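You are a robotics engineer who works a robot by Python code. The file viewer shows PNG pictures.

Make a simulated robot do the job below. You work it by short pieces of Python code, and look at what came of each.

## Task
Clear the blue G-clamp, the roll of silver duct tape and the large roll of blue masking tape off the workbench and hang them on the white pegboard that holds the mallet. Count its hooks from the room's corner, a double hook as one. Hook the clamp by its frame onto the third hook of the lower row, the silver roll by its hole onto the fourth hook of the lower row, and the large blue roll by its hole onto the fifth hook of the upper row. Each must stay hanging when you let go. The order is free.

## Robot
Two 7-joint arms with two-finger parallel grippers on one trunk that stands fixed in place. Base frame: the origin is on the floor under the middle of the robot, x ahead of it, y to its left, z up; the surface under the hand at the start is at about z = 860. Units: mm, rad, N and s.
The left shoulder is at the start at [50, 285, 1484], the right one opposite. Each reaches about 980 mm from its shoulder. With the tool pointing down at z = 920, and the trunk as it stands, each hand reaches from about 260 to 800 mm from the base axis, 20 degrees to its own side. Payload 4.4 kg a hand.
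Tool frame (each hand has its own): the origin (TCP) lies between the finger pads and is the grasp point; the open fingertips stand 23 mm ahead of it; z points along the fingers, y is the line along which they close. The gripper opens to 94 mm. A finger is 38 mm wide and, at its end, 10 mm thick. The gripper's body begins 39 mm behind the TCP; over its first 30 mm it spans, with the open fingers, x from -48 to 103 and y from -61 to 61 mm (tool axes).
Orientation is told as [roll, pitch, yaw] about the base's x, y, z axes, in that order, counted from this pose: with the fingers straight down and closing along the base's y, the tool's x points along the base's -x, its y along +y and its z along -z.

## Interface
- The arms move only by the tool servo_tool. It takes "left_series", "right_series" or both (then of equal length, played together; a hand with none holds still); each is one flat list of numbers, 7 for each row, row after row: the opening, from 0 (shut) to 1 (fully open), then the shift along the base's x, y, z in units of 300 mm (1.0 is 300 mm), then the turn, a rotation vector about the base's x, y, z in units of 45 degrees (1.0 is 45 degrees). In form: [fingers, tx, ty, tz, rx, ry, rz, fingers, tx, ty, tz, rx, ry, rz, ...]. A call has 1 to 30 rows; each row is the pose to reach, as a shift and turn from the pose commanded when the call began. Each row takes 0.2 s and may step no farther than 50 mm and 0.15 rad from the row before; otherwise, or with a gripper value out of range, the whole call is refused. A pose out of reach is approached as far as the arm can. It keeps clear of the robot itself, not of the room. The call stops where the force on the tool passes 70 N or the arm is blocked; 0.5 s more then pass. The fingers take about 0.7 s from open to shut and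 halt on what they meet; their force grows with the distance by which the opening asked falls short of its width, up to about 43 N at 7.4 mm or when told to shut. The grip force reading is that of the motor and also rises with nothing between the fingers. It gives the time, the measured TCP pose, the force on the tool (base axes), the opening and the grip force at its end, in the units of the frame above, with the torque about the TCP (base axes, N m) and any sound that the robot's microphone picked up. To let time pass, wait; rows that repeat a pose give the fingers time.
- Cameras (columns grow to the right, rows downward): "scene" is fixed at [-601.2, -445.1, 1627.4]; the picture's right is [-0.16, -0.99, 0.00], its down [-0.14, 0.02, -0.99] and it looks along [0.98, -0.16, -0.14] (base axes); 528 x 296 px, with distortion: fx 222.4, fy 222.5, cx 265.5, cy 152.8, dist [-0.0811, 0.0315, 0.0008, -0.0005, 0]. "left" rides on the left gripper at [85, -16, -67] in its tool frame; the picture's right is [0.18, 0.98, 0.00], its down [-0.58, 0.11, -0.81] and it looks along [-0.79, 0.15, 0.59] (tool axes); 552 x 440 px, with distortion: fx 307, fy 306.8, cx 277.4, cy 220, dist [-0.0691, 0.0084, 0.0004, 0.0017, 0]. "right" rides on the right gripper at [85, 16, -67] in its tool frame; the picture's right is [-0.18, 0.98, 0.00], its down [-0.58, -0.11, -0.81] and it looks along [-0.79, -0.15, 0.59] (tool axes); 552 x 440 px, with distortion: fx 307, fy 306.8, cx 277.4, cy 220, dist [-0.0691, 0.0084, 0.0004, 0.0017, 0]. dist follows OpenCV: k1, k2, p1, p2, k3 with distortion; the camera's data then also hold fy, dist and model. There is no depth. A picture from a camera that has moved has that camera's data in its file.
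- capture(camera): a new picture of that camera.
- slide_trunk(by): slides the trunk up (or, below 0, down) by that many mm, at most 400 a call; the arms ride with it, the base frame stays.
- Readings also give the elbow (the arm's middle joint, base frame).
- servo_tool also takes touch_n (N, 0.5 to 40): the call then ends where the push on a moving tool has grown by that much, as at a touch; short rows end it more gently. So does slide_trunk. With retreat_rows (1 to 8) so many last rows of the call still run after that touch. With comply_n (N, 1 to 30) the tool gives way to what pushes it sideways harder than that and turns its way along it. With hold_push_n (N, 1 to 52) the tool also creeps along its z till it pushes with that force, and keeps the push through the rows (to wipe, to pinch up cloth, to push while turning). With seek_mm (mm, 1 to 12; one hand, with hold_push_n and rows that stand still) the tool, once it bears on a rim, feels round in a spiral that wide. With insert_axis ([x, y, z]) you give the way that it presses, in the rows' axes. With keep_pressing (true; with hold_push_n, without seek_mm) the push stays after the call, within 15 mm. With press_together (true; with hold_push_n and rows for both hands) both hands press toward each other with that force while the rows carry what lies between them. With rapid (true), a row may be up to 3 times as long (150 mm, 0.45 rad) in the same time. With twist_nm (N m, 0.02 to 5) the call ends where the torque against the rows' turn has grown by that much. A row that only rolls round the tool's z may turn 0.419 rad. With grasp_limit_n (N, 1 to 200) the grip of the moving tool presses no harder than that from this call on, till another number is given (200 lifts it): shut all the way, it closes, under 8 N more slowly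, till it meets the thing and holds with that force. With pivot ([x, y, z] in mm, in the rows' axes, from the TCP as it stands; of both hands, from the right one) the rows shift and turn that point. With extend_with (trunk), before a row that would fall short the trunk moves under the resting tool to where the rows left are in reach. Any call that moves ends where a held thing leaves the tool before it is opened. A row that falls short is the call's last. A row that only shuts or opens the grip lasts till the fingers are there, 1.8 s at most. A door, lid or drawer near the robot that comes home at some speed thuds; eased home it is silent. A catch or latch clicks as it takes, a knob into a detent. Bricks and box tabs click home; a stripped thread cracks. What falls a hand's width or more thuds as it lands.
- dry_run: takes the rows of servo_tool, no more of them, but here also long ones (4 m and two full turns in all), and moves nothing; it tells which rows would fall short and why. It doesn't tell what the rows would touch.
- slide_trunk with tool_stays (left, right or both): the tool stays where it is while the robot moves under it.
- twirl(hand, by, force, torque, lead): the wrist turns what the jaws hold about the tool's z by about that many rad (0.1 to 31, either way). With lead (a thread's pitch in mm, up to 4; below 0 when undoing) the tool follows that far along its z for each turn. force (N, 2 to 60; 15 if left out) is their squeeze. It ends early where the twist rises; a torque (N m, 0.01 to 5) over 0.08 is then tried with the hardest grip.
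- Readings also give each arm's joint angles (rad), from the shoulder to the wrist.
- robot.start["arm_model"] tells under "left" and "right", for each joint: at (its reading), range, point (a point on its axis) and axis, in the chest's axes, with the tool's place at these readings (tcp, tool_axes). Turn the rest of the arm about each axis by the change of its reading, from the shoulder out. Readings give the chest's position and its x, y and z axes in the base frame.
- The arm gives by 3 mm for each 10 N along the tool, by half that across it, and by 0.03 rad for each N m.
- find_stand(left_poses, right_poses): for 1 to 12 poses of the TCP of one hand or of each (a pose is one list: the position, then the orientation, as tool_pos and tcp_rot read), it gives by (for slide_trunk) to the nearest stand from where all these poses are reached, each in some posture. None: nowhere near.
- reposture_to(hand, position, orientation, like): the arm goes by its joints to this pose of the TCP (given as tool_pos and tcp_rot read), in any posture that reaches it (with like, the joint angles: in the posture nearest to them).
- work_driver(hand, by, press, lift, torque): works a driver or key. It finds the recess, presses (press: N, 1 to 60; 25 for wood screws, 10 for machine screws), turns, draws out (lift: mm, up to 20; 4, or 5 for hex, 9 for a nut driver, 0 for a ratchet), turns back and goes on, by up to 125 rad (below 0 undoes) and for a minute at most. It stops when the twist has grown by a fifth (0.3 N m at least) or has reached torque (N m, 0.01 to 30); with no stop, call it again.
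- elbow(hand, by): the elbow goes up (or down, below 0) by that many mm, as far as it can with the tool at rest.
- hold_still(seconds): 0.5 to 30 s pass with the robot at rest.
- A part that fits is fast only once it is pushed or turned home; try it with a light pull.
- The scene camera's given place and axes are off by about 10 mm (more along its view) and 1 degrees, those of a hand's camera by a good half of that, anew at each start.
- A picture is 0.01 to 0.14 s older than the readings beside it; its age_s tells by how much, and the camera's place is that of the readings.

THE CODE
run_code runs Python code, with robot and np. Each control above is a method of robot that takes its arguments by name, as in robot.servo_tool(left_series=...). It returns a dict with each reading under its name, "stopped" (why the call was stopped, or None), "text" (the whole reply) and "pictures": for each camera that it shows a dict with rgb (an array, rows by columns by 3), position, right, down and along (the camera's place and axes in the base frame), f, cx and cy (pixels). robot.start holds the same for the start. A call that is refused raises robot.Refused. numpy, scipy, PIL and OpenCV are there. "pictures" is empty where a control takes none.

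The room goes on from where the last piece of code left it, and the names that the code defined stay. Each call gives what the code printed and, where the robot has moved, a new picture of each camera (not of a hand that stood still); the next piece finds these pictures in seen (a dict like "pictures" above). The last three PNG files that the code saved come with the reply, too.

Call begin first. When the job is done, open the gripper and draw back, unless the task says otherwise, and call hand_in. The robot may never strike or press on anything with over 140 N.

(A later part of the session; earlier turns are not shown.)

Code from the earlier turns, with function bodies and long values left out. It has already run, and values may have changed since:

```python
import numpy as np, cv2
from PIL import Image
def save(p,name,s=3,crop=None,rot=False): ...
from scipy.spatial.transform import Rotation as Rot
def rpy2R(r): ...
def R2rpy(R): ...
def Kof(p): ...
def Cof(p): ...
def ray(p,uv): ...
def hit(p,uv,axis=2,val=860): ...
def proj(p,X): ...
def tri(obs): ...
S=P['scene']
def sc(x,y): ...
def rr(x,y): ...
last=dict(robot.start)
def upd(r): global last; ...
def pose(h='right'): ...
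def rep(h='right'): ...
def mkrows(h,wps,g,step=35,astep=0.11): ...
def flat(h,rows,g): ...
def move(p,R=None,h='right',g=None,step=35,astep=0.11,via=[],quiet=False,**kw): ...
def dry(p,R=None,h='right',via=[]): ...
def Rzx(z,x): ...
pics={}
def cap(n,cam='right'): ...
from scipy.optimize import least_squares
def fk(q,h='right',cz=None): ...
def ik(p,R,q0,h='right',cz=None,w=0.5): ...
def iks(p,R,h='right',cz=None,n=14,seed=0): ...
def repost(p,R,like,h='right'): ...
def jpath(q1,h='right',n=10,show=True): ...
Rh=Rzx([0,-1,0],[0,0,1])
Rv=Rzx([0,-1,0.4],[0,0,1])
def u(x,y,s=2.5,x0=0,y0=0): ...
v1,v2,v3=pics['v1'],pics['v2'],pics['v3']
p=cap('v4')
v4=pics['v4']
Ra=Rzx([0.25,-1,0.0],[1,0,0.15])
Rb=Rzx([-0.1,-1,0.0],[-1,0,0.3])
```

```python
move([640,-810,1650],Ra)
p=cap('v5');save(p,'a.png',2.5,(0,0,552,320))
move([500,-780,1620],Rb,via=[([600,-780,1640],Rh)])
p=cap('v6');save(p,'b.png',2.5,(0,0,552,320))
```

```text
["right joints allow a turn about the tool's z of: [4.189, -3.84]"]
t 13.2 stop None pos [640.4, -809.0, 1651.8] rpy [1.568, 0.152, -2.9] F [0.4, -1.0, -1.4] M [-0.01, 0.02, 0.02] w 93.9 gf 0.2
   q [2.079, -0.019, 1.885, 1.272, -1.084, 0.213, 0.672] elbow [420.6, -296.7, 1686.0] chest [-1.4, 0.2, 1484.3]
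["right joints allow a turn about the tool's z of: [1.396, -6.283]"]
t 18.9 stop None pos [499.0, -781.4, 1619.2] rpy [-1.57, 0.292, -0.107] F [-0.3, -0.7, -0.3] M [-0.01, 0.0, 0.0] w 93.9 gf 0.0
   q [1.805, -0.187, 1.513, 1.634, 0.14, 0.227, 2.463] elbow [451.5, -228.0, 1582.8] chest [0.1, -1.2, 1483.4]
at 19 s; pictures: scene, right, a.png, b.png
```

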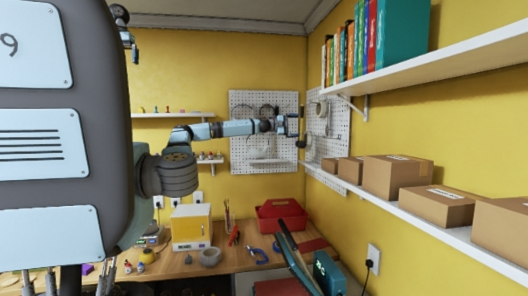

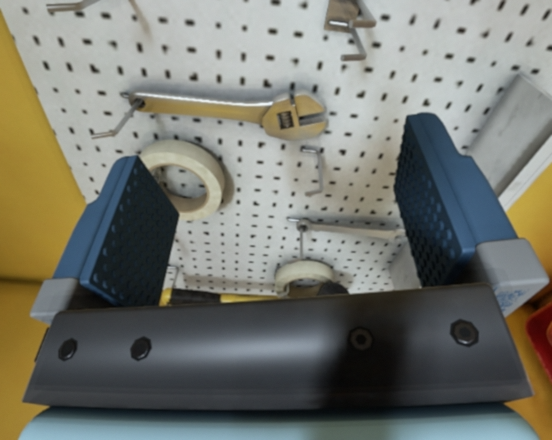

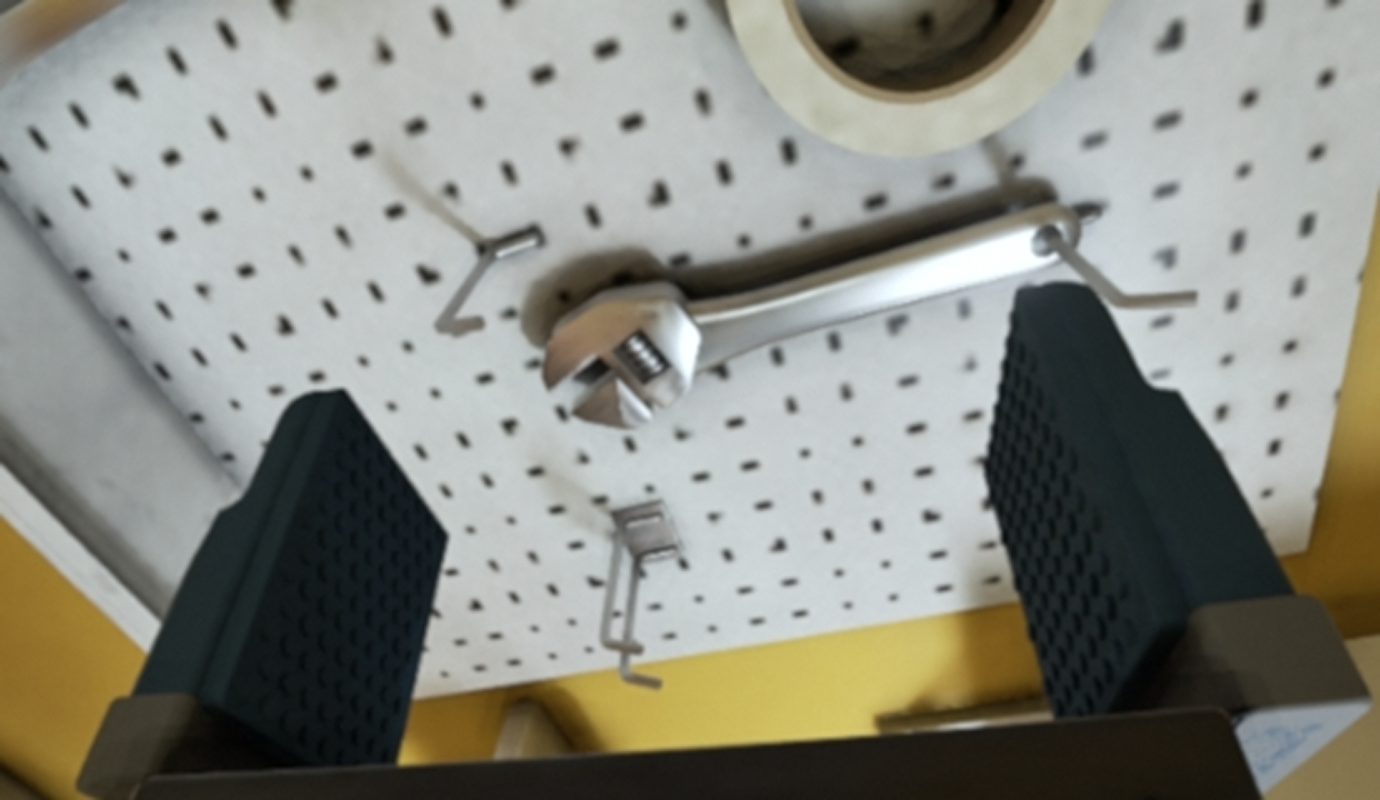

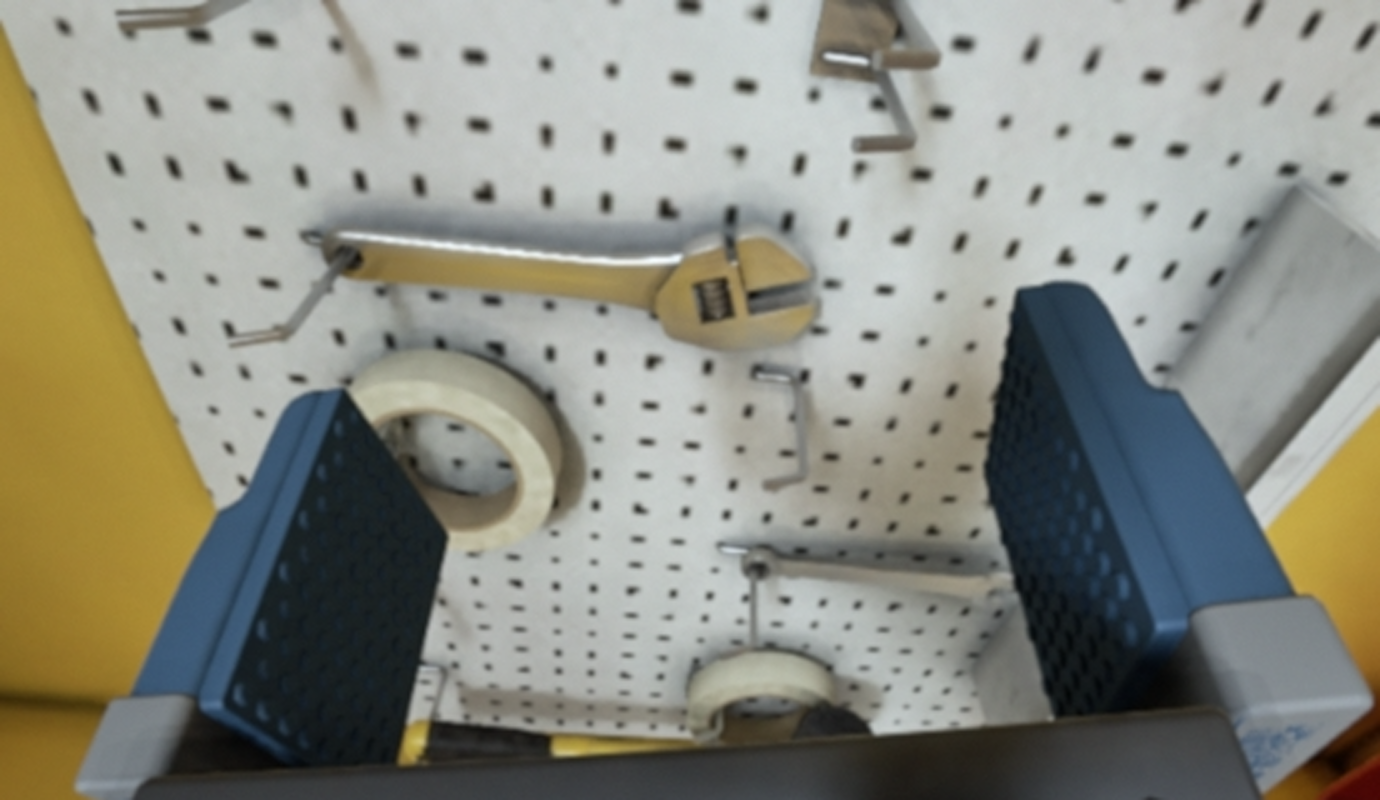

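```python
v5,v6=pics['v5'],pics['v6']
OBS={
'L3tip':[('v2',893,134),('v3',372,236),('v4',551,674),('v5',482,323),('v6',766,487)],
'L3bend':[('v1',742,581),('v2',891,184),('v3',399,280),('v4',564,688),('v5',443,326),('v6',802,478)],
'L3root':[('v1',744,524),('v2',868,180),('v3',463,256),('v4',592,605),('v5',487,251),('v6',797,378)],
'L3top':[('v1',741,491),('v2',865,124),('v3',451,204),('v4',586,571),('v5',540,234),('v6',755,372)],
'L4atip':[('v2',1332,72),('v3',785,160),('v4',890,657),('v5',641,649),('v6',855,146)],
'L4abend':[('v2',1309,128),('v3',789,217),('v4',888,677),('v5',606,641),('v6',911,142)],
'L4btip':[('v3',858,147),('v4',945,651),('v5',660,684),('v6',876,62)],
'L4bbend':[('v3',858,207),('v4',941,672),('v5',625,676),('v6',935,58)],
'L4aroot':[('v2',1197,128),('v3',783,202),('v4',866,580),('v5',622,526),('v6',875,62)],
'U5tip':[('v1',1100,27),('v4',894,59),('v6',118,18)],
'U5bend':[('v1',1089,82),('v4',893,127),('v6',203,14)],
'U5root':[('v1',1026,93),('v4',862,131)],
'U4tip':[('v1',805,75),('v4',535,123),('v5',1195,298),('v6',231,343)],
'U4bend':[('v4',556,184),('v5',1118,300),('v6',284,333)],
'L2tip':[('v1',495,591),('v2',547,193),('v3',75,302)],
'L2top':[('v1',534,515),('v2',588,175),('v3',204,258),('v6',720,548)],
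}
def corr(p,c):
    C=Cof(p);q=dict(p);q['position']=np.array(p['position'])+C@c[:3]
    C2=C@Rot.from_rotvec(c[3:6]).as_matrix();q['right'],q['down'],q['along']=C2.T;return q
def BA(OBS,pw=1):
    names=list(OBS);X0=np.array([tri([(pics[v],u(x,y)) for v,x,y in OBS[n]])[0] for n in names])
    def f(z):
        c=z[:6];X=z[6:].reshape(-1,3);r=[];cp={}
        for i,n in enumerate(names):
            for v,x,y in OBS[n]:
                if v not in cp: cp[v]=corr(pics[v],c)
                r+=list(proj(cp[v],X[i])[0]-u(x,y))
        return np.r_[r,pw*c[:3]/5,pw*c[3:]/0.01]
    z0=np.r_[np.zeros(6),X0.ravel()];print('rms0',f(z0)[:-6].std())
    s=least_squares(f,z0,x_scale=np.r_[1,1,1,.003,.003,.003,np.ones(X0.size)],loss='soft_l1')
    print('rms',s.fun[:-6].std(),'max',abs(s.fun[:-6]).max(),'cal',s.x[:3],np.degrees(s.x[3:6]))
    cov=np.linalg.inv(s.jac.T@s.jac);print('sd',np.sqrt(np.diag(cov))[:3],np.degrees(np.sqrt(np.diag(cov))[3:6]),np.sqrt(np.diag(cov))[6:9])
    return s.x[:6],dict(zip(names,s.x[6:].reshape(-1,3)))
cal,H=BA(OBS)
for n,x in H.items(): print(n,x)
```

```text
rms0 1.1513469082962386
rms 0.7602602095366876 max 3.23134915900323 cal [ 1.13 -2.86 -0.09] [-0.42  0.13 -0.2 ]
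sd [0.95 1.6  1.39] [0.19 0.17 0.11] [0.55 1.77 0.6 ]
L3tip [ 636.77 -941.37 1570.46]
L3bend [ 637.22 -950.22 1553.38]
L3root [  638.28 -1021.53  1547.05]
L3top [  637.18 -1022.72  1569.19]
L4atip [ 495.22 -932.4  1570.92]
L4abend [ 494.94 -940.49 1553.21]
L4btip [ 473.58 -932.94 1570.86]
L4bbend [ 472.91 -941.85 1552.51]
L4aroot [  494.85 -1019.4   1548.17]
U5tip [ 483.66 -943.48 1774.08]
U5bend [ 483.56 -953.41 1755.93]
U5root [  484.25 -1025.36  1750.8 ]
U4tip [ 586.09 -942.77 1773.61]
U4bend [ 586.28 -951.32 1756.89]
L2tip [ 762.39 -939.02 1570.8 ]
L2top [  763.08 -1020.09  1568.87]
at 19 s; pictures: none, as the robot has not moved
```

```python
def cp(n): return corr(pics[n],cal)
Rd=Rzx([0.45,-0.35,-0.8],[0.8,-0.6,0.3])
r=dry([660,-620,1420],Rd,via=[([600,-720,1560],Rzx([0.2,-1,-0.5],[0,0,1]))])
if 'every row' in r['text']:
    move([660,-620,1420],Rd,via=[([600,-720,1560],Rzx([0.2,-1,-0.5],[0,0,1]))])
    p=cap('b1');save(p,'a.png',2.5,(0,0,552,320))
```

```text
every row is in reach
["right joints allow a turn about the tool's z of: [3.665, -2.618]"]
t 23.8 stop None pos [661.1, -618.9, 1419.9] rpy [0.008, 0.619, 2.505] F [-0.4, -0.5, 0.6] M [0.01, 0.01, 0.03] w 93.9 gf 0.1
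   q [2.4, 0.105, 2.553, 1.576, 0.63, 0.307, -0.325] elbow [342.1, -340.2, 1777.4] chest [1.0, 0.6, 1484.4]
at 24 s; pictures: scene, right, a.png
```

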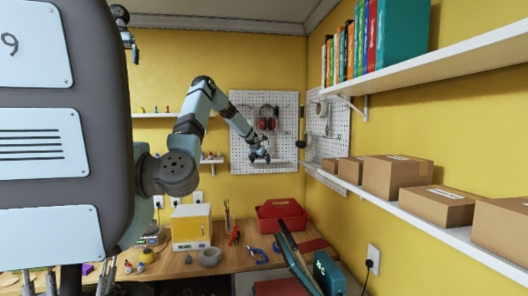

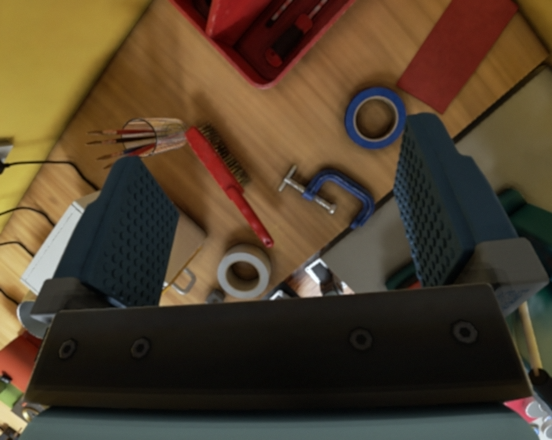

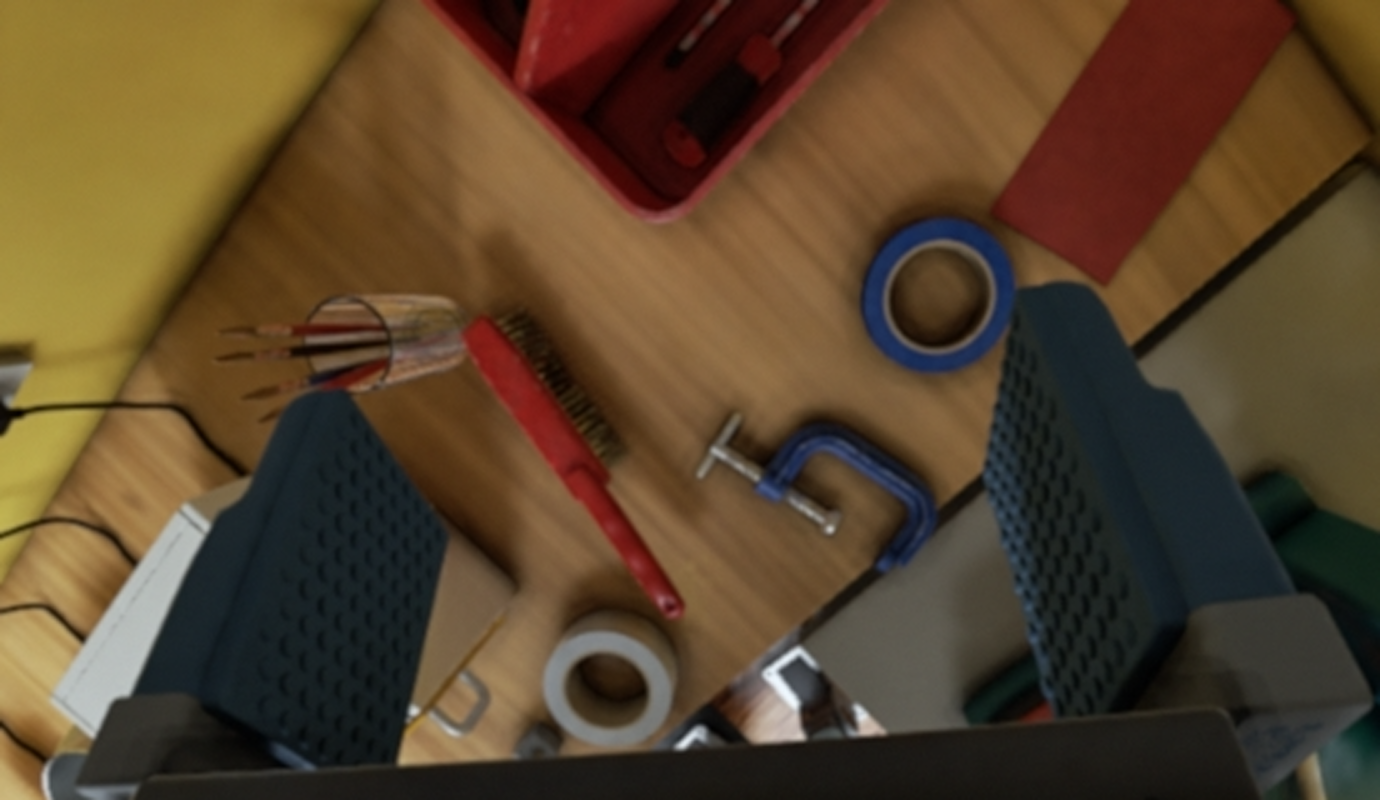

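```python
Rd2=Rzx([0.1,-0.3,-0.9],[1,-0.3,0])
r=dry([560,-680,1420],Rd2)
if 'every row' in r['text']:
    move([560,-680,1420],Rd2)
    p=cap('b2');save(p,'a.png',2.5,(0,0,552,320))
p=cap('l0','left');save(p,'b.png',2.5,(0,0,552,320),rot=True)
```

```text
every row is in reach
["right joints allow a turn about the tool's z of: [4.014, -2.618]"]
t 25.4 stop None pos [559.9, -681.6, 1420.6] rpy [0.284, 0.18, 2.909] F [-0.3, -1.0, 0.2] M [0.0, 0.01, -0.03] w 93.9 gf 0.1
   q [2.412, 0.143, 2.393, 1.569, 0.309, 0.661, -0.578] elbow [335.4, -356.9, 1778.8] chest [-0.6, -0.9, 1483.5]
at 25 s; pictures: scene, right, a.png, b.png
```

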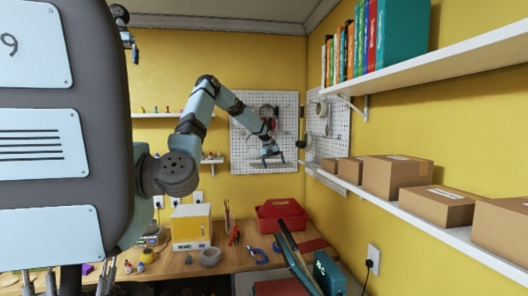

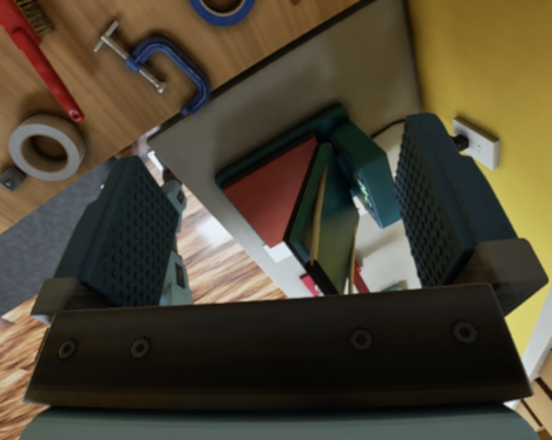

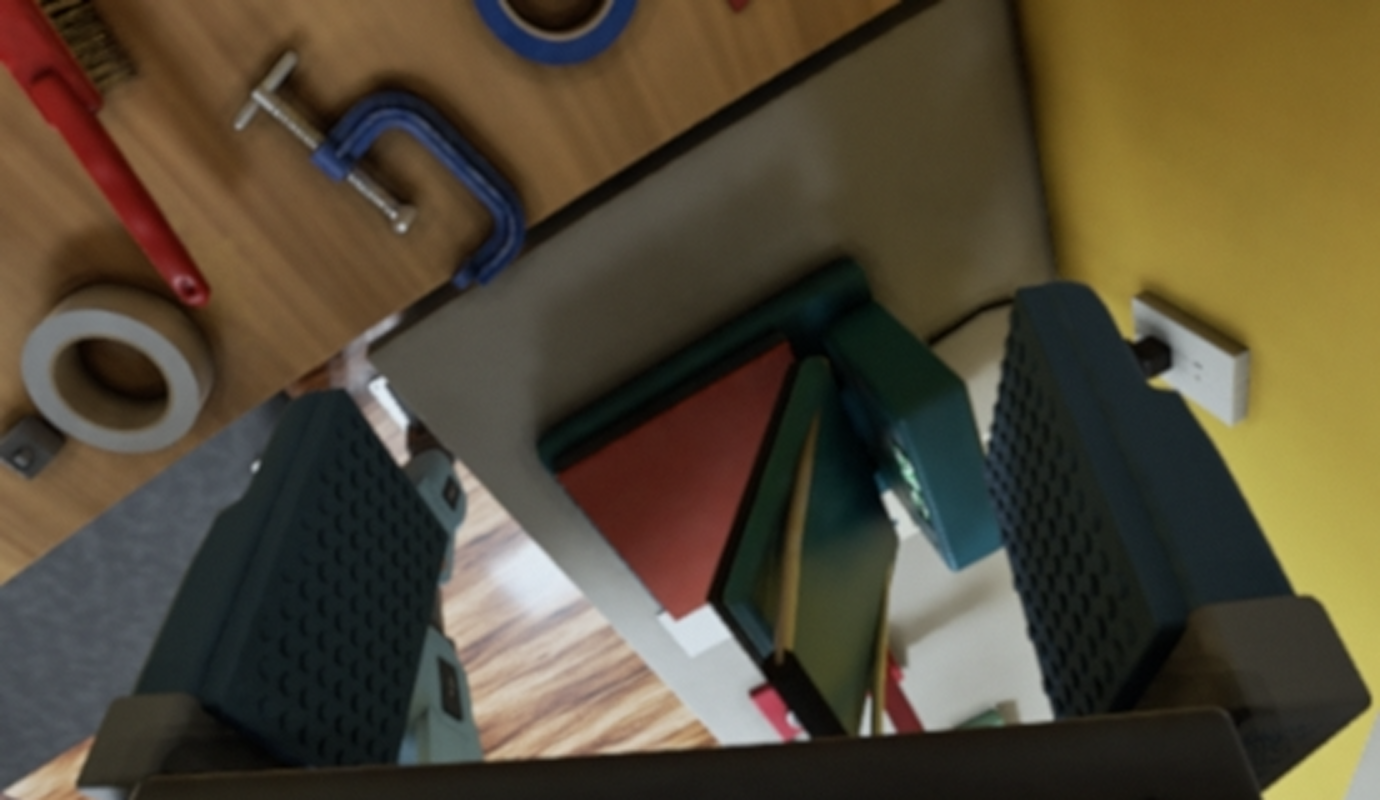

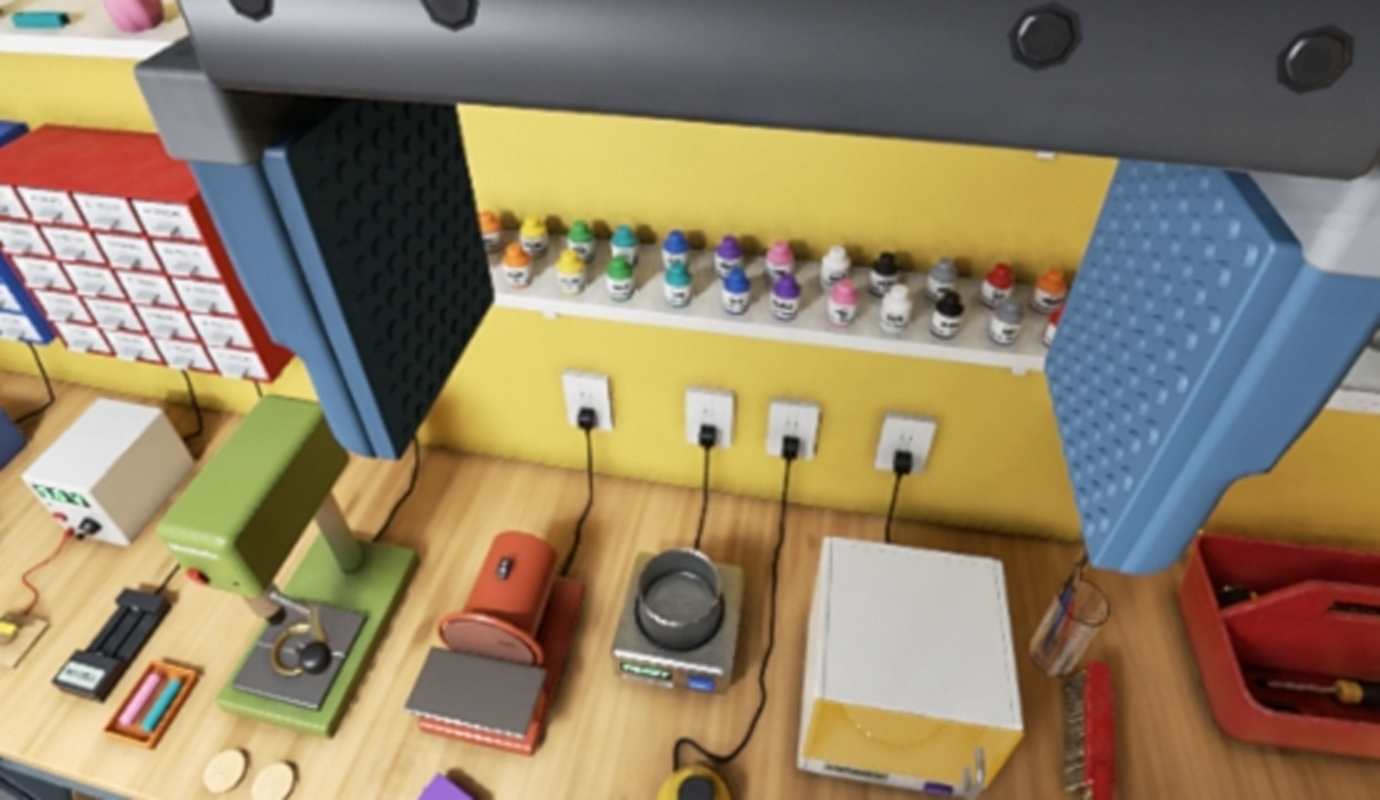

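```python
b1,b2=cp('b1'),cp('b2')
print('handle far end',tri([(S,sc(752,800)),(b2,u(778,668))]))
print('platen top',tri([(S,sc(730,865)),(b2,u(712,600))]))
print('T end1',tri([(b1,u(737,416)),(b2,u(293,55))]))
print('T end2',tri([(b1,u(700,475)),(b2,u(238,126))]))
print('swivel',tri([(b1,u(833,521)),(b2,u(404,217))]))
print('boss',tri([(b1,u(772,487)),(b2,u(333,163))]))
print('silver top ctr',tri([(b1,u(608,687)),(b2,u(110,380))]))
print('brush hole',tri([(b1,u(673,608)),(b2,u(190,285))]))
print('sand corner',tri([(b1,u(1107,283)),(b2,u(737,10))]))
print('blue',hit(b1,u(941,296),2,884))
print('oven corner',hit(b1,u(517,583)),'handle',tri([(b1,u(487,695)),(S,sc(365,830))]))
print('edge',hit(b1,u(1370,140)),hit(b1,u(820,607)),hit(b2,u(0,583)))
def topview(p,x0,x1,y0,y1,z,s=3,grid=50):
    xs=np.arange(x1,x0,-1/s);ys=np.arange(y1,y0,-1/s)
    Y,X=np.meshgrid(ys,xs);Pt=np.c_[X.ravel(),Y.ravel(),np.full(X.size,z)]
    uv=proj(p,Pt).astype(np.float32).reshape(X.shape+(2,))
    im=cv2.remap(p['rgb'],uv[...,0],uv[...,1],cv2.INTER_CUBIC)
    im=(255*(im/255.)**0.7).astype(np.uint8)
    for x in range(int(np.ceil(x0/grid))*grid,int(x1),grid):
        r=int((x1-x)*s);cv2.line(im,(0,r),(im.shape[1],r),(255,255,255),1);cv2.putText(im,str(x),(2,r-2),0,.45,(0,255,0),1)
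    for y in range(int(np.ceil(y0/grid))*grid,int(y1),grid):
        c=int((y1-y)*s);cv2.line(im,(c,0),(c,im.shape[0]),(255,255,255),1);cv2.putText(im,str(y),(c+2,12),0,.45,(0,255,0),1)
    return im
Image.fromarray(topview(b1,430,850,-900,-200,870,2)).save('a.png')
```

```text
handle far end (array([ 259.51, -645.38, 1218.95]), [0.8, 0.8])
platen top (array([ 271.88, -627.15, 1154.95]), [3.2, 3.2])
T end1 (array([ 625.35, -558.88,  874.16]), [1.6, 1.6])
T end2 (array([ 612.41, -503.75,  891.09]), [1.2, 1.2])
swivel (array([ 511.15, -560.3 ,  910.21]), [1.4, 1.4])
boss (array([ 562.81, -540.24,  892.96]), [0.5, 0.5])
silver top ctr (array([ 541.52, -327.22,  946.68]), [1.7, 1.7])
brush hole (array([ 560.22, -430.89,  965.14]), [3.5, 3.5])
sand corner (array([ 502.92, -835.06,  888.42]), [0.4, 0.4])
blue [ 581.86 -739.    884.  ]
oven corner [ 655.62 -293.53  860.  ] handle (array([ 619.61, -288.47, 1035.86]), [10.9, 10.9])
edge [  442.24 -1051.35   860.  ] [ 442.49 -487.71  860.  ] [448.73 -20.11 860.  ]
at 25 s; pictures: a.png
```

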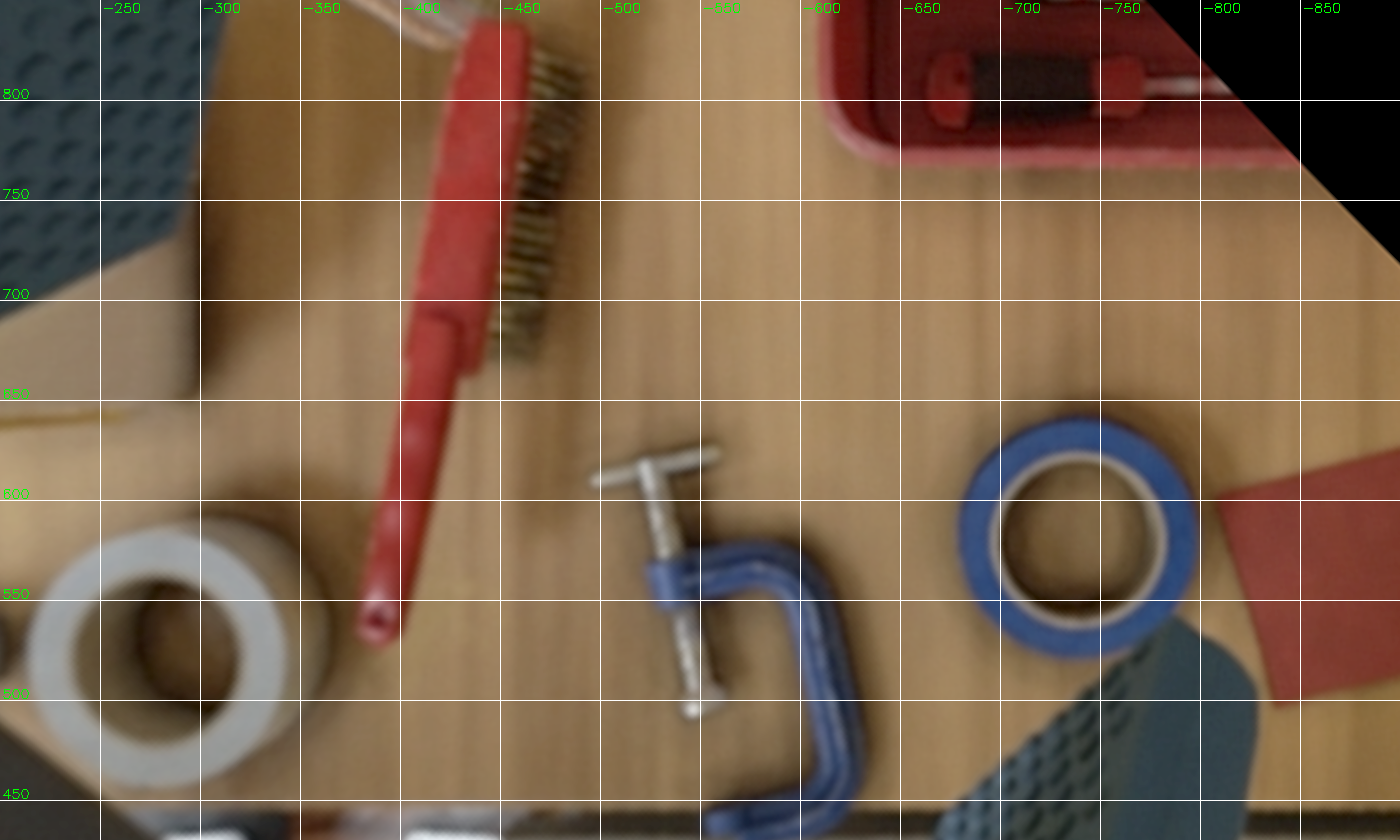

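```python
upd(robot.slide_trunk(by=-130));rep()
Rc1=Rzx([0.35,-0.1,-0.9],[1,-0.2,0])
r=dry([640,-670,1090],Rc1)
if 'every row' in r['text']:
    move([640,-670,1090],Rc1)
    p=cap('c1');save(p,'a.png',2.5,(0,0,552,320))
```

```text
t 27.5 stop None pos [558.6, -680.8, 1291.4] rpy [0.284, 0.181, 2.907] F [-0.3, 0.0, 0.0] M [0.03, -0.03, 0.0] w 93.9 gf 0.1
   q [2.409, 0.143, 2.395, 1.571, 0.311, 0.658, -0.576] elbow [339.0, -358.7, 1654.2] chest [-1.4, -0.6, 1356.6]
every row is in reach
["right joints allow a turn about the tool's z of: [4.189, -1.745]"]
t 29.6 stop None pos [640.7, -670.1, 1088.4] rpy [0.038, 0.383, 2.956] F [0.0, 0.0, 0.5] M [0.0, 0.0, -0.02] w 93.9 gf 0.1
   q [2.03, 0.304, 2.56, 1.377, 1.098, 0.513, -1.206] elbow [416.5, -421.5, 1517.3] chest [-0.3, 0.6, 1355.7]
at 30 s; pictures: scene, right, left, a.png
```

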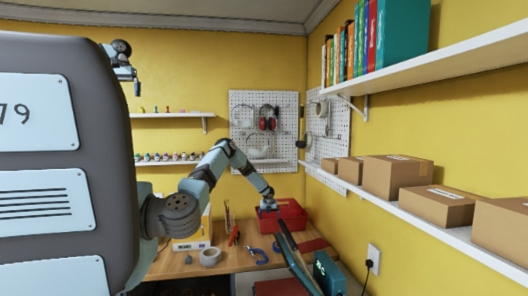

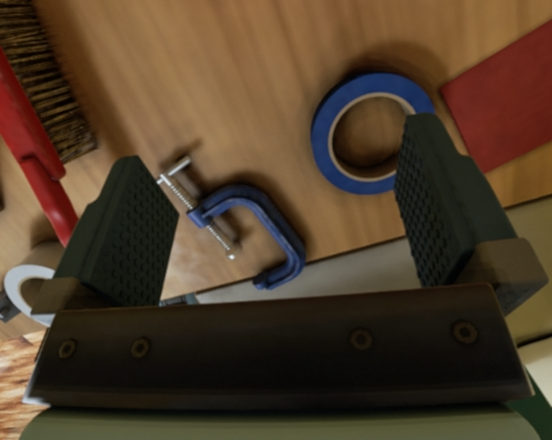

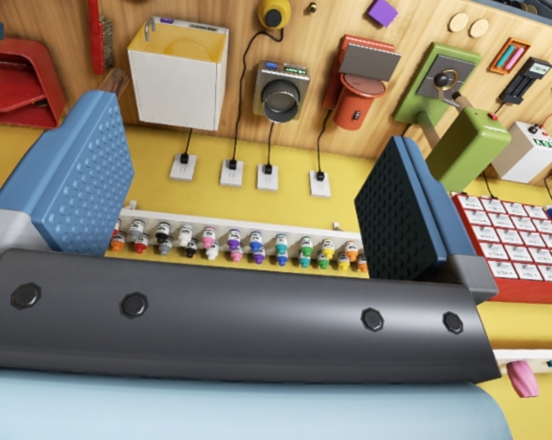

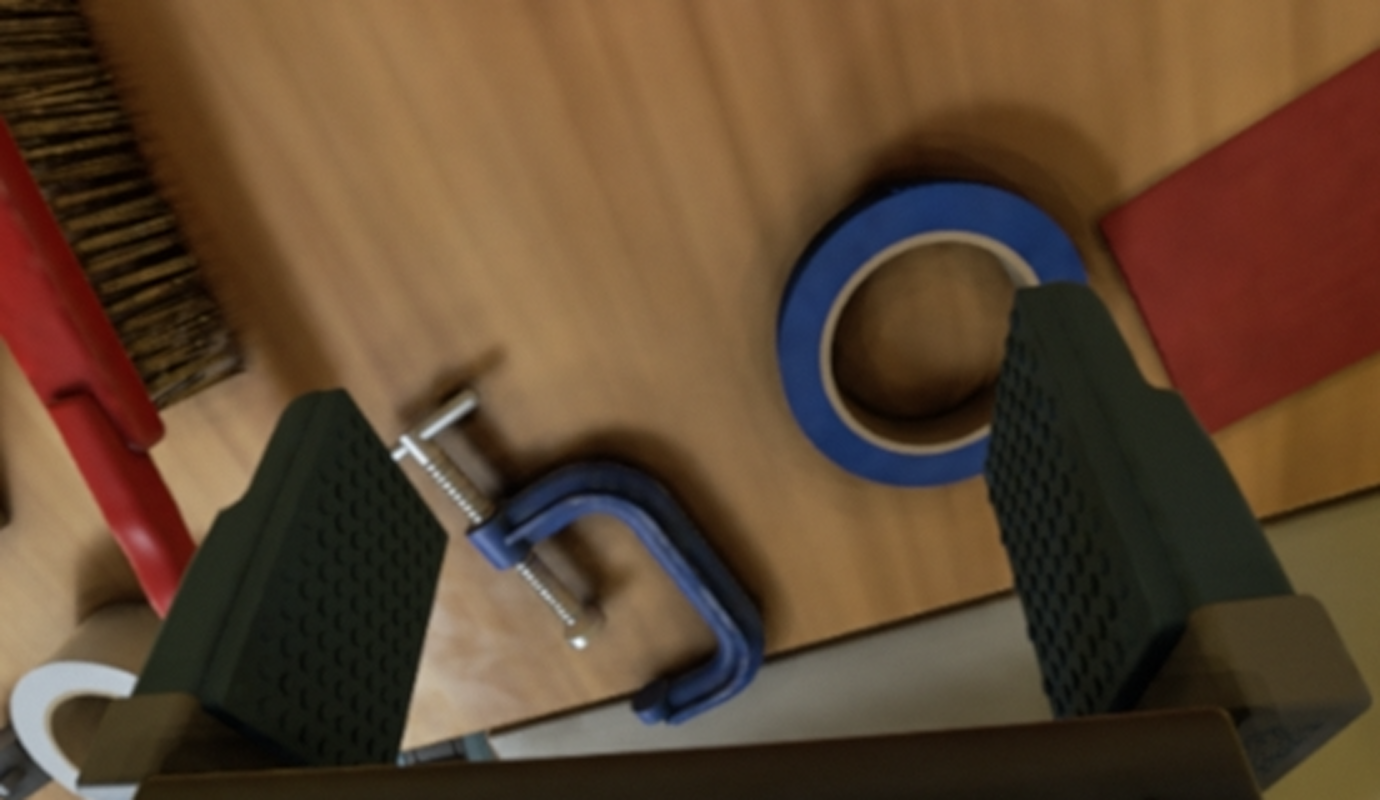

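```python
Rc2=Rzx([0.15,-0.35,-0.9],[0,-1,0])
r=dry([560,-740,1060],Rc2)
if 'every row' in r['text']:
    move([560,-740,1060],Rc2)
    p=cap('c2');save(p,'a.png',2.5,(0,0,552,320))
Rc3=Rzx([0,0,-1],[-1,-0.2,0])
r=dry([500,-670,1050],Rc3)
if 'every row' in r['text']:
    move([500,-670,1050],Rc3)
    p=cap('c3');save(p,'b.png',2.5,(0,0,552,320))
```

```text
every row is in reach
["right joints allow a turn about the tool's z of: [2.793, -3.665]"]
t 32.8 stop None pos [561.8, -739.7, 1060.5] rpy [-0.178, 0.363, 1.506] F [0.5, 0.5, -0.1] M [0.01, 0.01, -0.01] w 93.9 gf 0.1
   q [1.744, 0.106, 2.149, 1.436, 1.442, 0.634, 0.082] elbow [464.1, -346.4, 1416.3] chest [-0.2, -0.2, 1352.9]
every row is in reach
["right joints allow a turn about the tool's z of: [1.571, -4.712]"]
t 35.9 stop None pos [498.1, -669.8, 1049.3] rpy [0.004, 0.001, 0.194] F [0.0, -0.7, -0.2] M [-0.01, -0.01, 0.01] w 93.9 gf 0.0
   q [1.733, 0.061, 2.11, 1.567, 1.379, 1.035, 1.415] elbow [463.2, -328.9, 1417.5] chest [-0.3, 0.5, 1357.1]
at 36 s; pictures: scene, right, a.png, b.png
```

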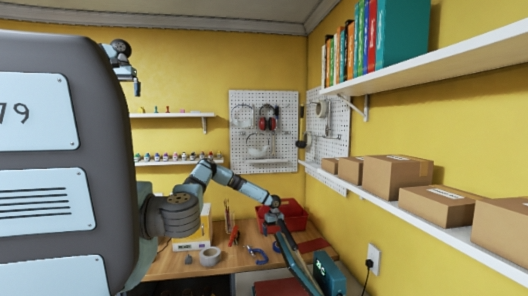

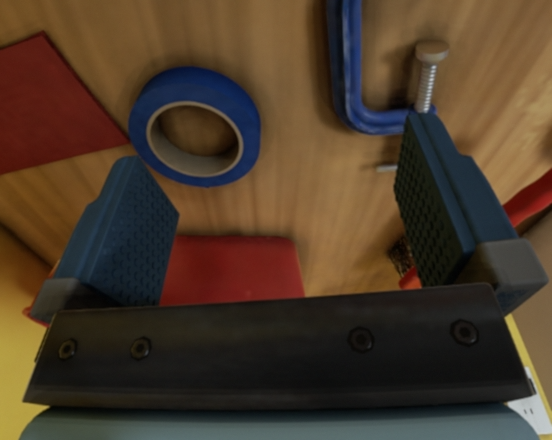

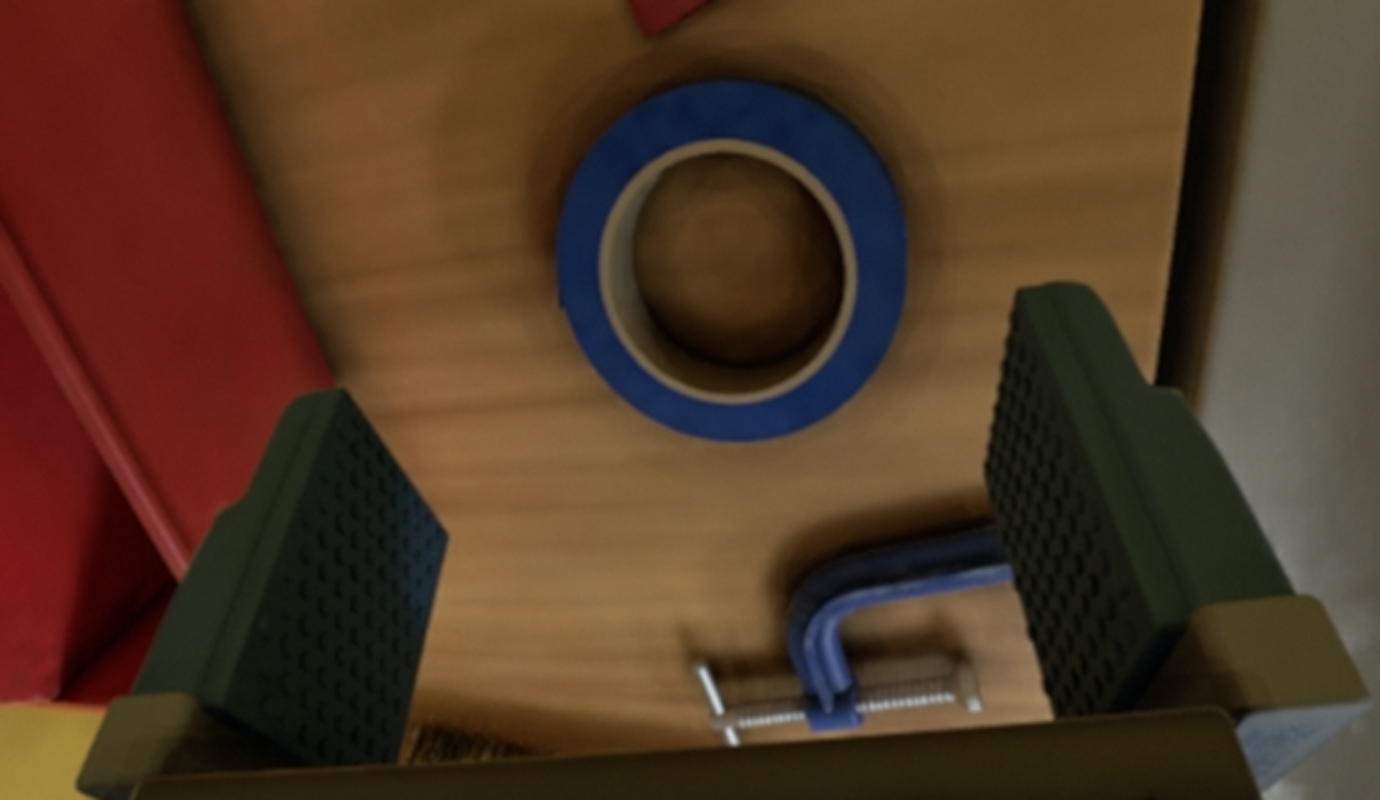

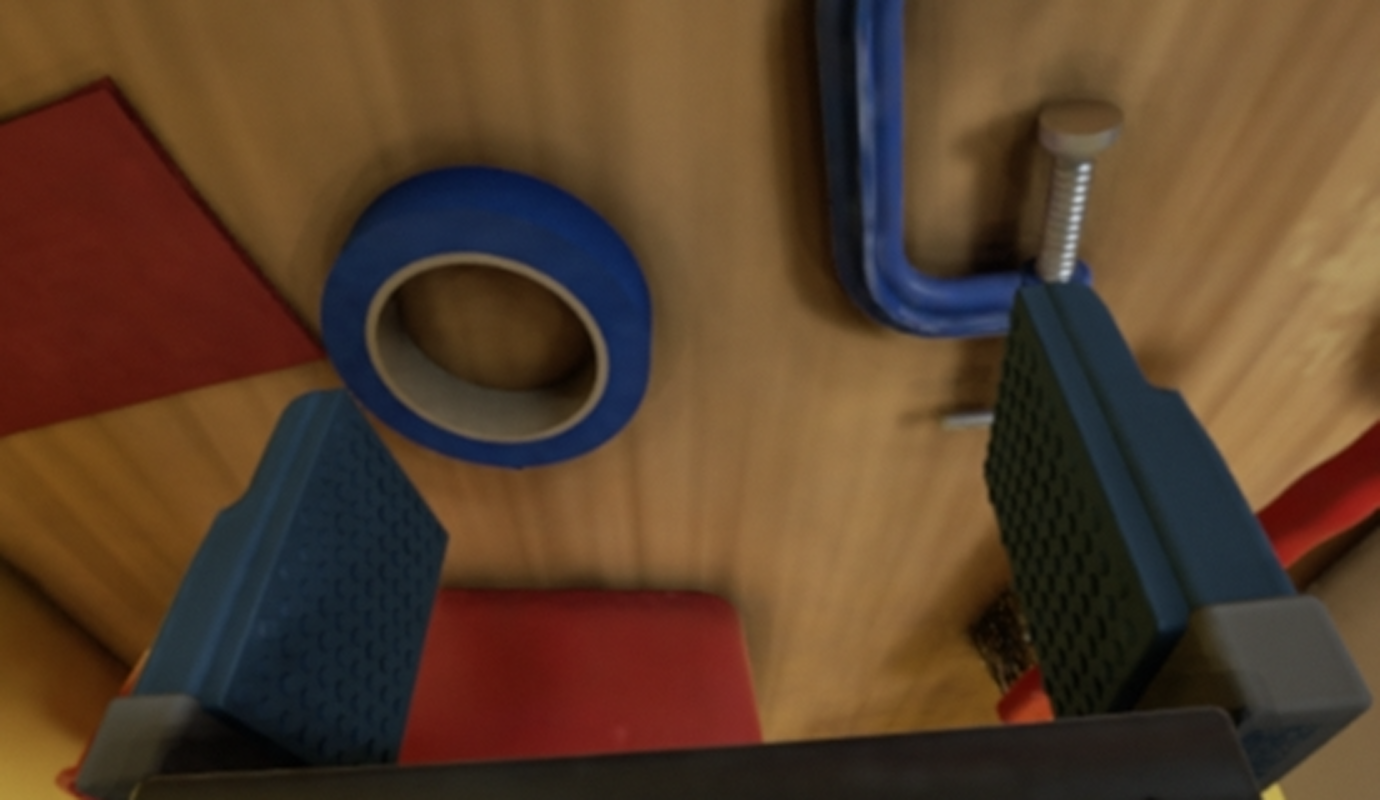

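```python
c1,c2,c3=cp('c1'),cp('c2'),cp('c3')
print('sand corner A',tri([(c1,u(1101,222)),(c2,u(648,39)),(c3,u(326,358)),(b1,u(992,213))]))
print('sand corner B',tri([(c3,u(107,76)),(b1,u(1107,283))]))
print('T end1',tri([(b1,u(737,416)),(b2,u(293,55)),(c1,u(474,398)),(c2,u(700,666)),(c3,u(945,423))]))
print('swivel',tri([(b1,u(833,521)),(b2,u(404,217)),(c1,u(582,634)),(c2,u(969,686)),(c3,u(1082,125))]))
def fitcirc(groups,c0):
    # groups: list of lists of (pic,uv) each with own radius, common centre & z
    def f(z):
        r=[]
        for gi,g in enumerate(groups):
            for p,uv in g: r.append(np.linalg.norm(hit(p,uv,2,z[2])[:2]-z[:2])-z[3+gi])
        return r
    s=least_squares(f,np.r_[c0,[40]*len(groups)]);print(s.x,'rms',np.std(s.fun));return s.x
core=[(c1,u(*a)) for a in [(821,345),(945,231),(925,453),(860,268),(850,423),(1020,260)]]+[(c2,u(*a)) for a in [(600,268),(857,272),(725,140),(735,404),(637,177),(820,365)]]+[(c3,u(*a)) for a in [(366,330),(608,362),(470,253),(505,442)]]
outer=[(c1,u(*a)) for a in [(915,487),(820,445)]]+[(c2,u(*a)) for a in [(557,265),(907,250),(740,441),(728,80)]]+[(c3,u(*a)) for a in [(520,467),(322,322),(400,436)]]
B=fitcirc([core,outer],[582,-739,890])
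for z in (860,865,870):
    print(z,[np.linalg.norm(hit(p,u(*a),2,z)[:2]-B[:2]).round(1) for p,a in [(c3,(470,167)),(c3,(510,389)),(c2,(735,366)),(c2,(633,255)),(c1,(915,418))]])
```

```text
sand corner A (array([ 603.2 , -806.87,  886.22]), [0.8, 1.7, 1.2, 2.2])
sand corner B (array([ 500.33, -837.41,  882.36]), [1.0, 1.0])
T end1 (array([ 626.32, -563.81,  896.01]), [3.0, 1.1, 1.3, 1.0, 1.7])
swivel (array([ 507.83, -558.08,  898.88]), [0.9, 2.1, 4.0, 2.3, 1.8])
[ 586.12 -737.52  907.8    41.1    56.06] rms 0.875573873787473
860 [np.float64(44.8), np.float64(57.8), np.float64(46.4), np.float64(46.0), np.float64(47.7)]
865 [np.float64(47.1), np.float64(53.1), np.float64(44.3), np.float64(44.3), np.float64(45.4)]
870 [np.float64(49.6), np.float64(48.4), np.float64(42.3), np.float64(42.6), np.float64(43.2)]
at 36 s; pictures: none, as the robot has not moved
```

```python
Rp=Rzx([0,0,-1],[0,-1,0])
G=np.array([B[0]+44.5,B[1],0])
r=dry(G+[0,0,905],Rp,via=[(G+[0,0,1000],Rp)])
if 'every row' in r['text']:
    move(G+[0,0,1000],Rp,g=0.5)
    move(G+[0,0,950],Rp,step=20)
    p=cap('g1');save(p,'a.png',2.5,(0,0,552,320))
def circle(c,r,ax=(0,0,1),n=48):
    ax=np.array(ax,float);e1=np.cross(ax,[.3,.5,.8]);e1/=np.linalg.norm(e1);e2=np.cross(ax,e1);t=np.linspace(0,2*np.pi,n,endpoint=False)
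    return np.array(c)+r*(np.outer(np.cos(t),e1)+np.outer(np.sin(t),e2))
def over(p,pts,name,s=2.5,crop=(0,0,552,320),gam=0.75):
    im=cv2.resize(p['rgb'][crop[1]:crop[3],crop[0]:crop[2]],None,fx=s,fy=s,interpolation=cv2.INTER_CUBIC);im=(255*(im/255.)**gam).astype(np.uint8)
    if len(pts):
      for a in proj(p,pts): cv2.circle(im,(int(round((a[0]-crop[0]+.5)*s-.5)),int(round((a[1]-crop[1]+.5)*s-.5))),2,(0,255,0),-1)
    Image.fromarray(im).save(name)
over(cp('g1'),np.r_[circle(B[:3],B[3]),circle(B[:3],B[4])],'a.png')
```

```text
every row is in reach
["right joints allow a turn about the tool's z of: [2.443, -3.491]"]
t 38.9 stop None pos [630.6, -738.3, 999.8] rpy [-0.001, -0.005, 1.575] F [0.3, 0.5, 0.9] M [-0.02, 0.0, -0.01] w 46.7 gf 0.0
   q [1.538, 0.309, 2.173, 0.855, 1.183, 1.117, 0.482] elbow [442.5, -426.4, 1333.0] chest [0.8, -0.6, 1357.0]
["right joints allow a turn about the tool's z of: [2.443, -3.491]"]
t 39.9 stop None pos [632.4, -738.3, 949.5] rpy [0.002, 0.004, 1.566] F [-0.3, -0.1, 0.7] M [-0.01, -0.04, 0.01] w 46.7 gf 0.0
   q [1.44, 0.333, 2.199, 0.761, 1.21, 1.082, 0.532] elbow [435.8, -439.0, 1292.1] chest [0.8, -0.6, 1357.0]
at 40 s; pictures: scene, right, a.png
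```

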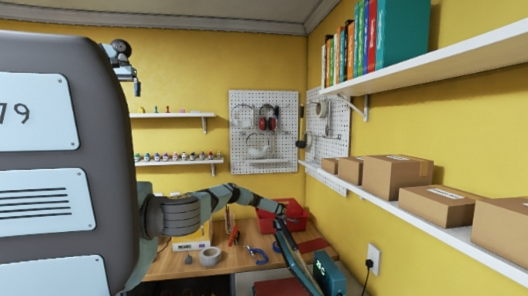

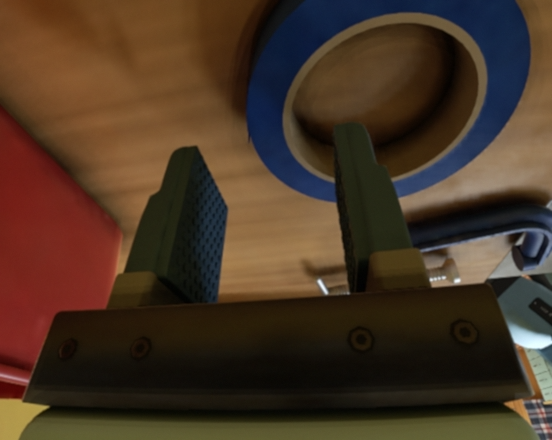

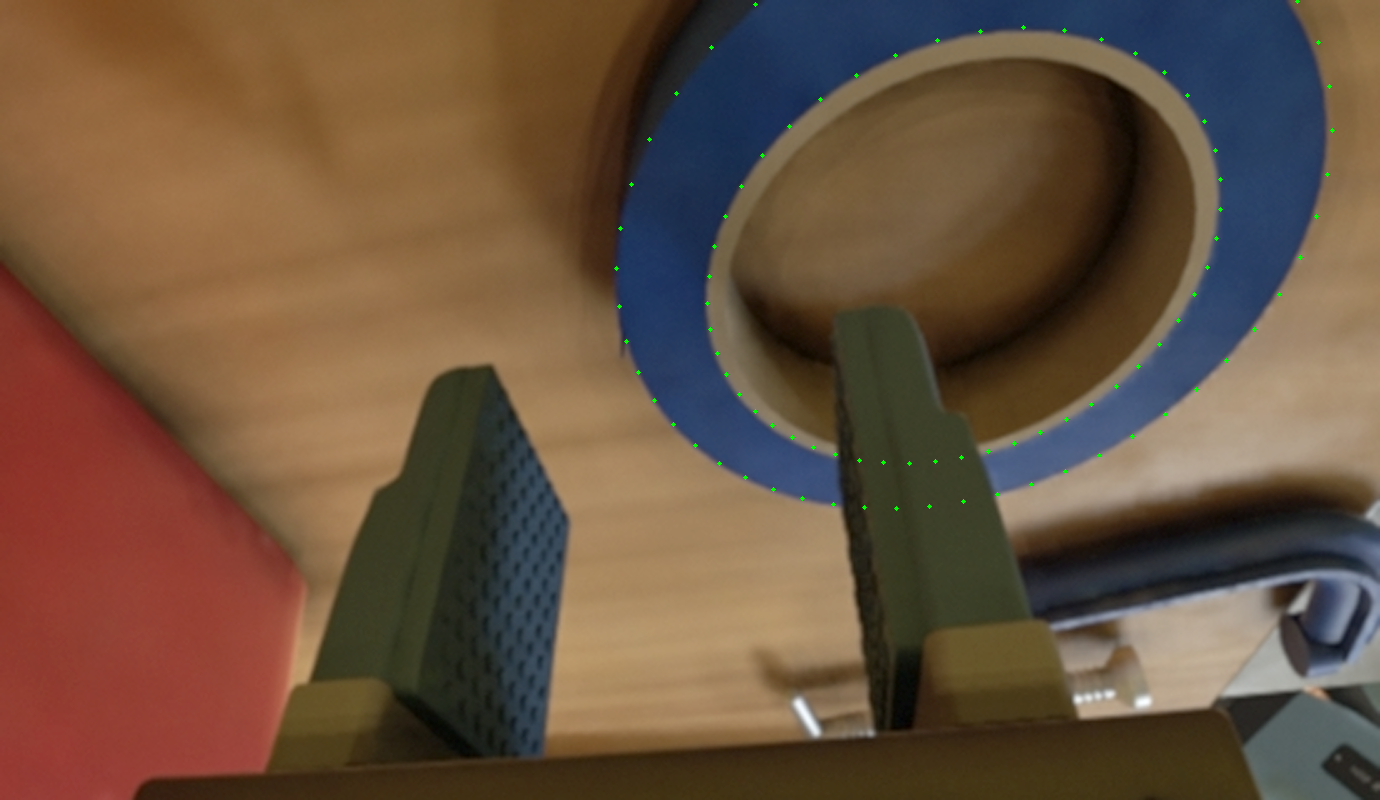

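```python
move(G+[0,0,916],Rp,step=8,touch_n=5)
if not last['stopped']:
    move(G+[0,0,900],Rp,step=1.5,touch_n=4)
```

```text
["right joints allow a turn about the tool's z of: [2.443, -3.491]"]
t 41.8 stop None pos [629.3, -735.8, 918.0] rpy [0.0, -0.004, 1.572] F [-0.2, -0.1, -0.3] M [0.0, 0.02, 0.0] w 46.7 gf 0.0
   q [1.368, 0.354, 2.201, 0.689, 1.248, 1.077, 0.546] elbow [425.8, -447.4, 1265.3] chest [0.1, 0.2, 1354.3]
STOP stopped in row 13 (right hand): the force on the tool changed by as much as was asked; the commanded pose now lies on the row's line, as far along as the tool got
["right joints allow a turn about the tool's z of: [2.443, -3.665]", "stopped in row 13 (right hand): the force on the tool changed by as much as was asked; the commanded pose now lies on the row's line, as far along as the tool got"]
t 44.9 stop stopped in row 13 (right hand): the force on the tool changed by as much as was asked; the commanded pose now lies on the row's line, as far along as the tool got pos [630.4, -739.8, 903.6] rpy [0.0, -0.004, 1.572] F [0.4, -0.9, -0.9] M [-0.02, -0.01, 0.01] w 46.7 gf 0.1
   q [1.328, 0.374, 2.206, 0.628, 1.251, 1.077, 0.574] elbow [420.0, -454.0, 1250.7] chest [-0.2, 0.4, 1354.2]
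at 45 s; pictures: scene, right
```

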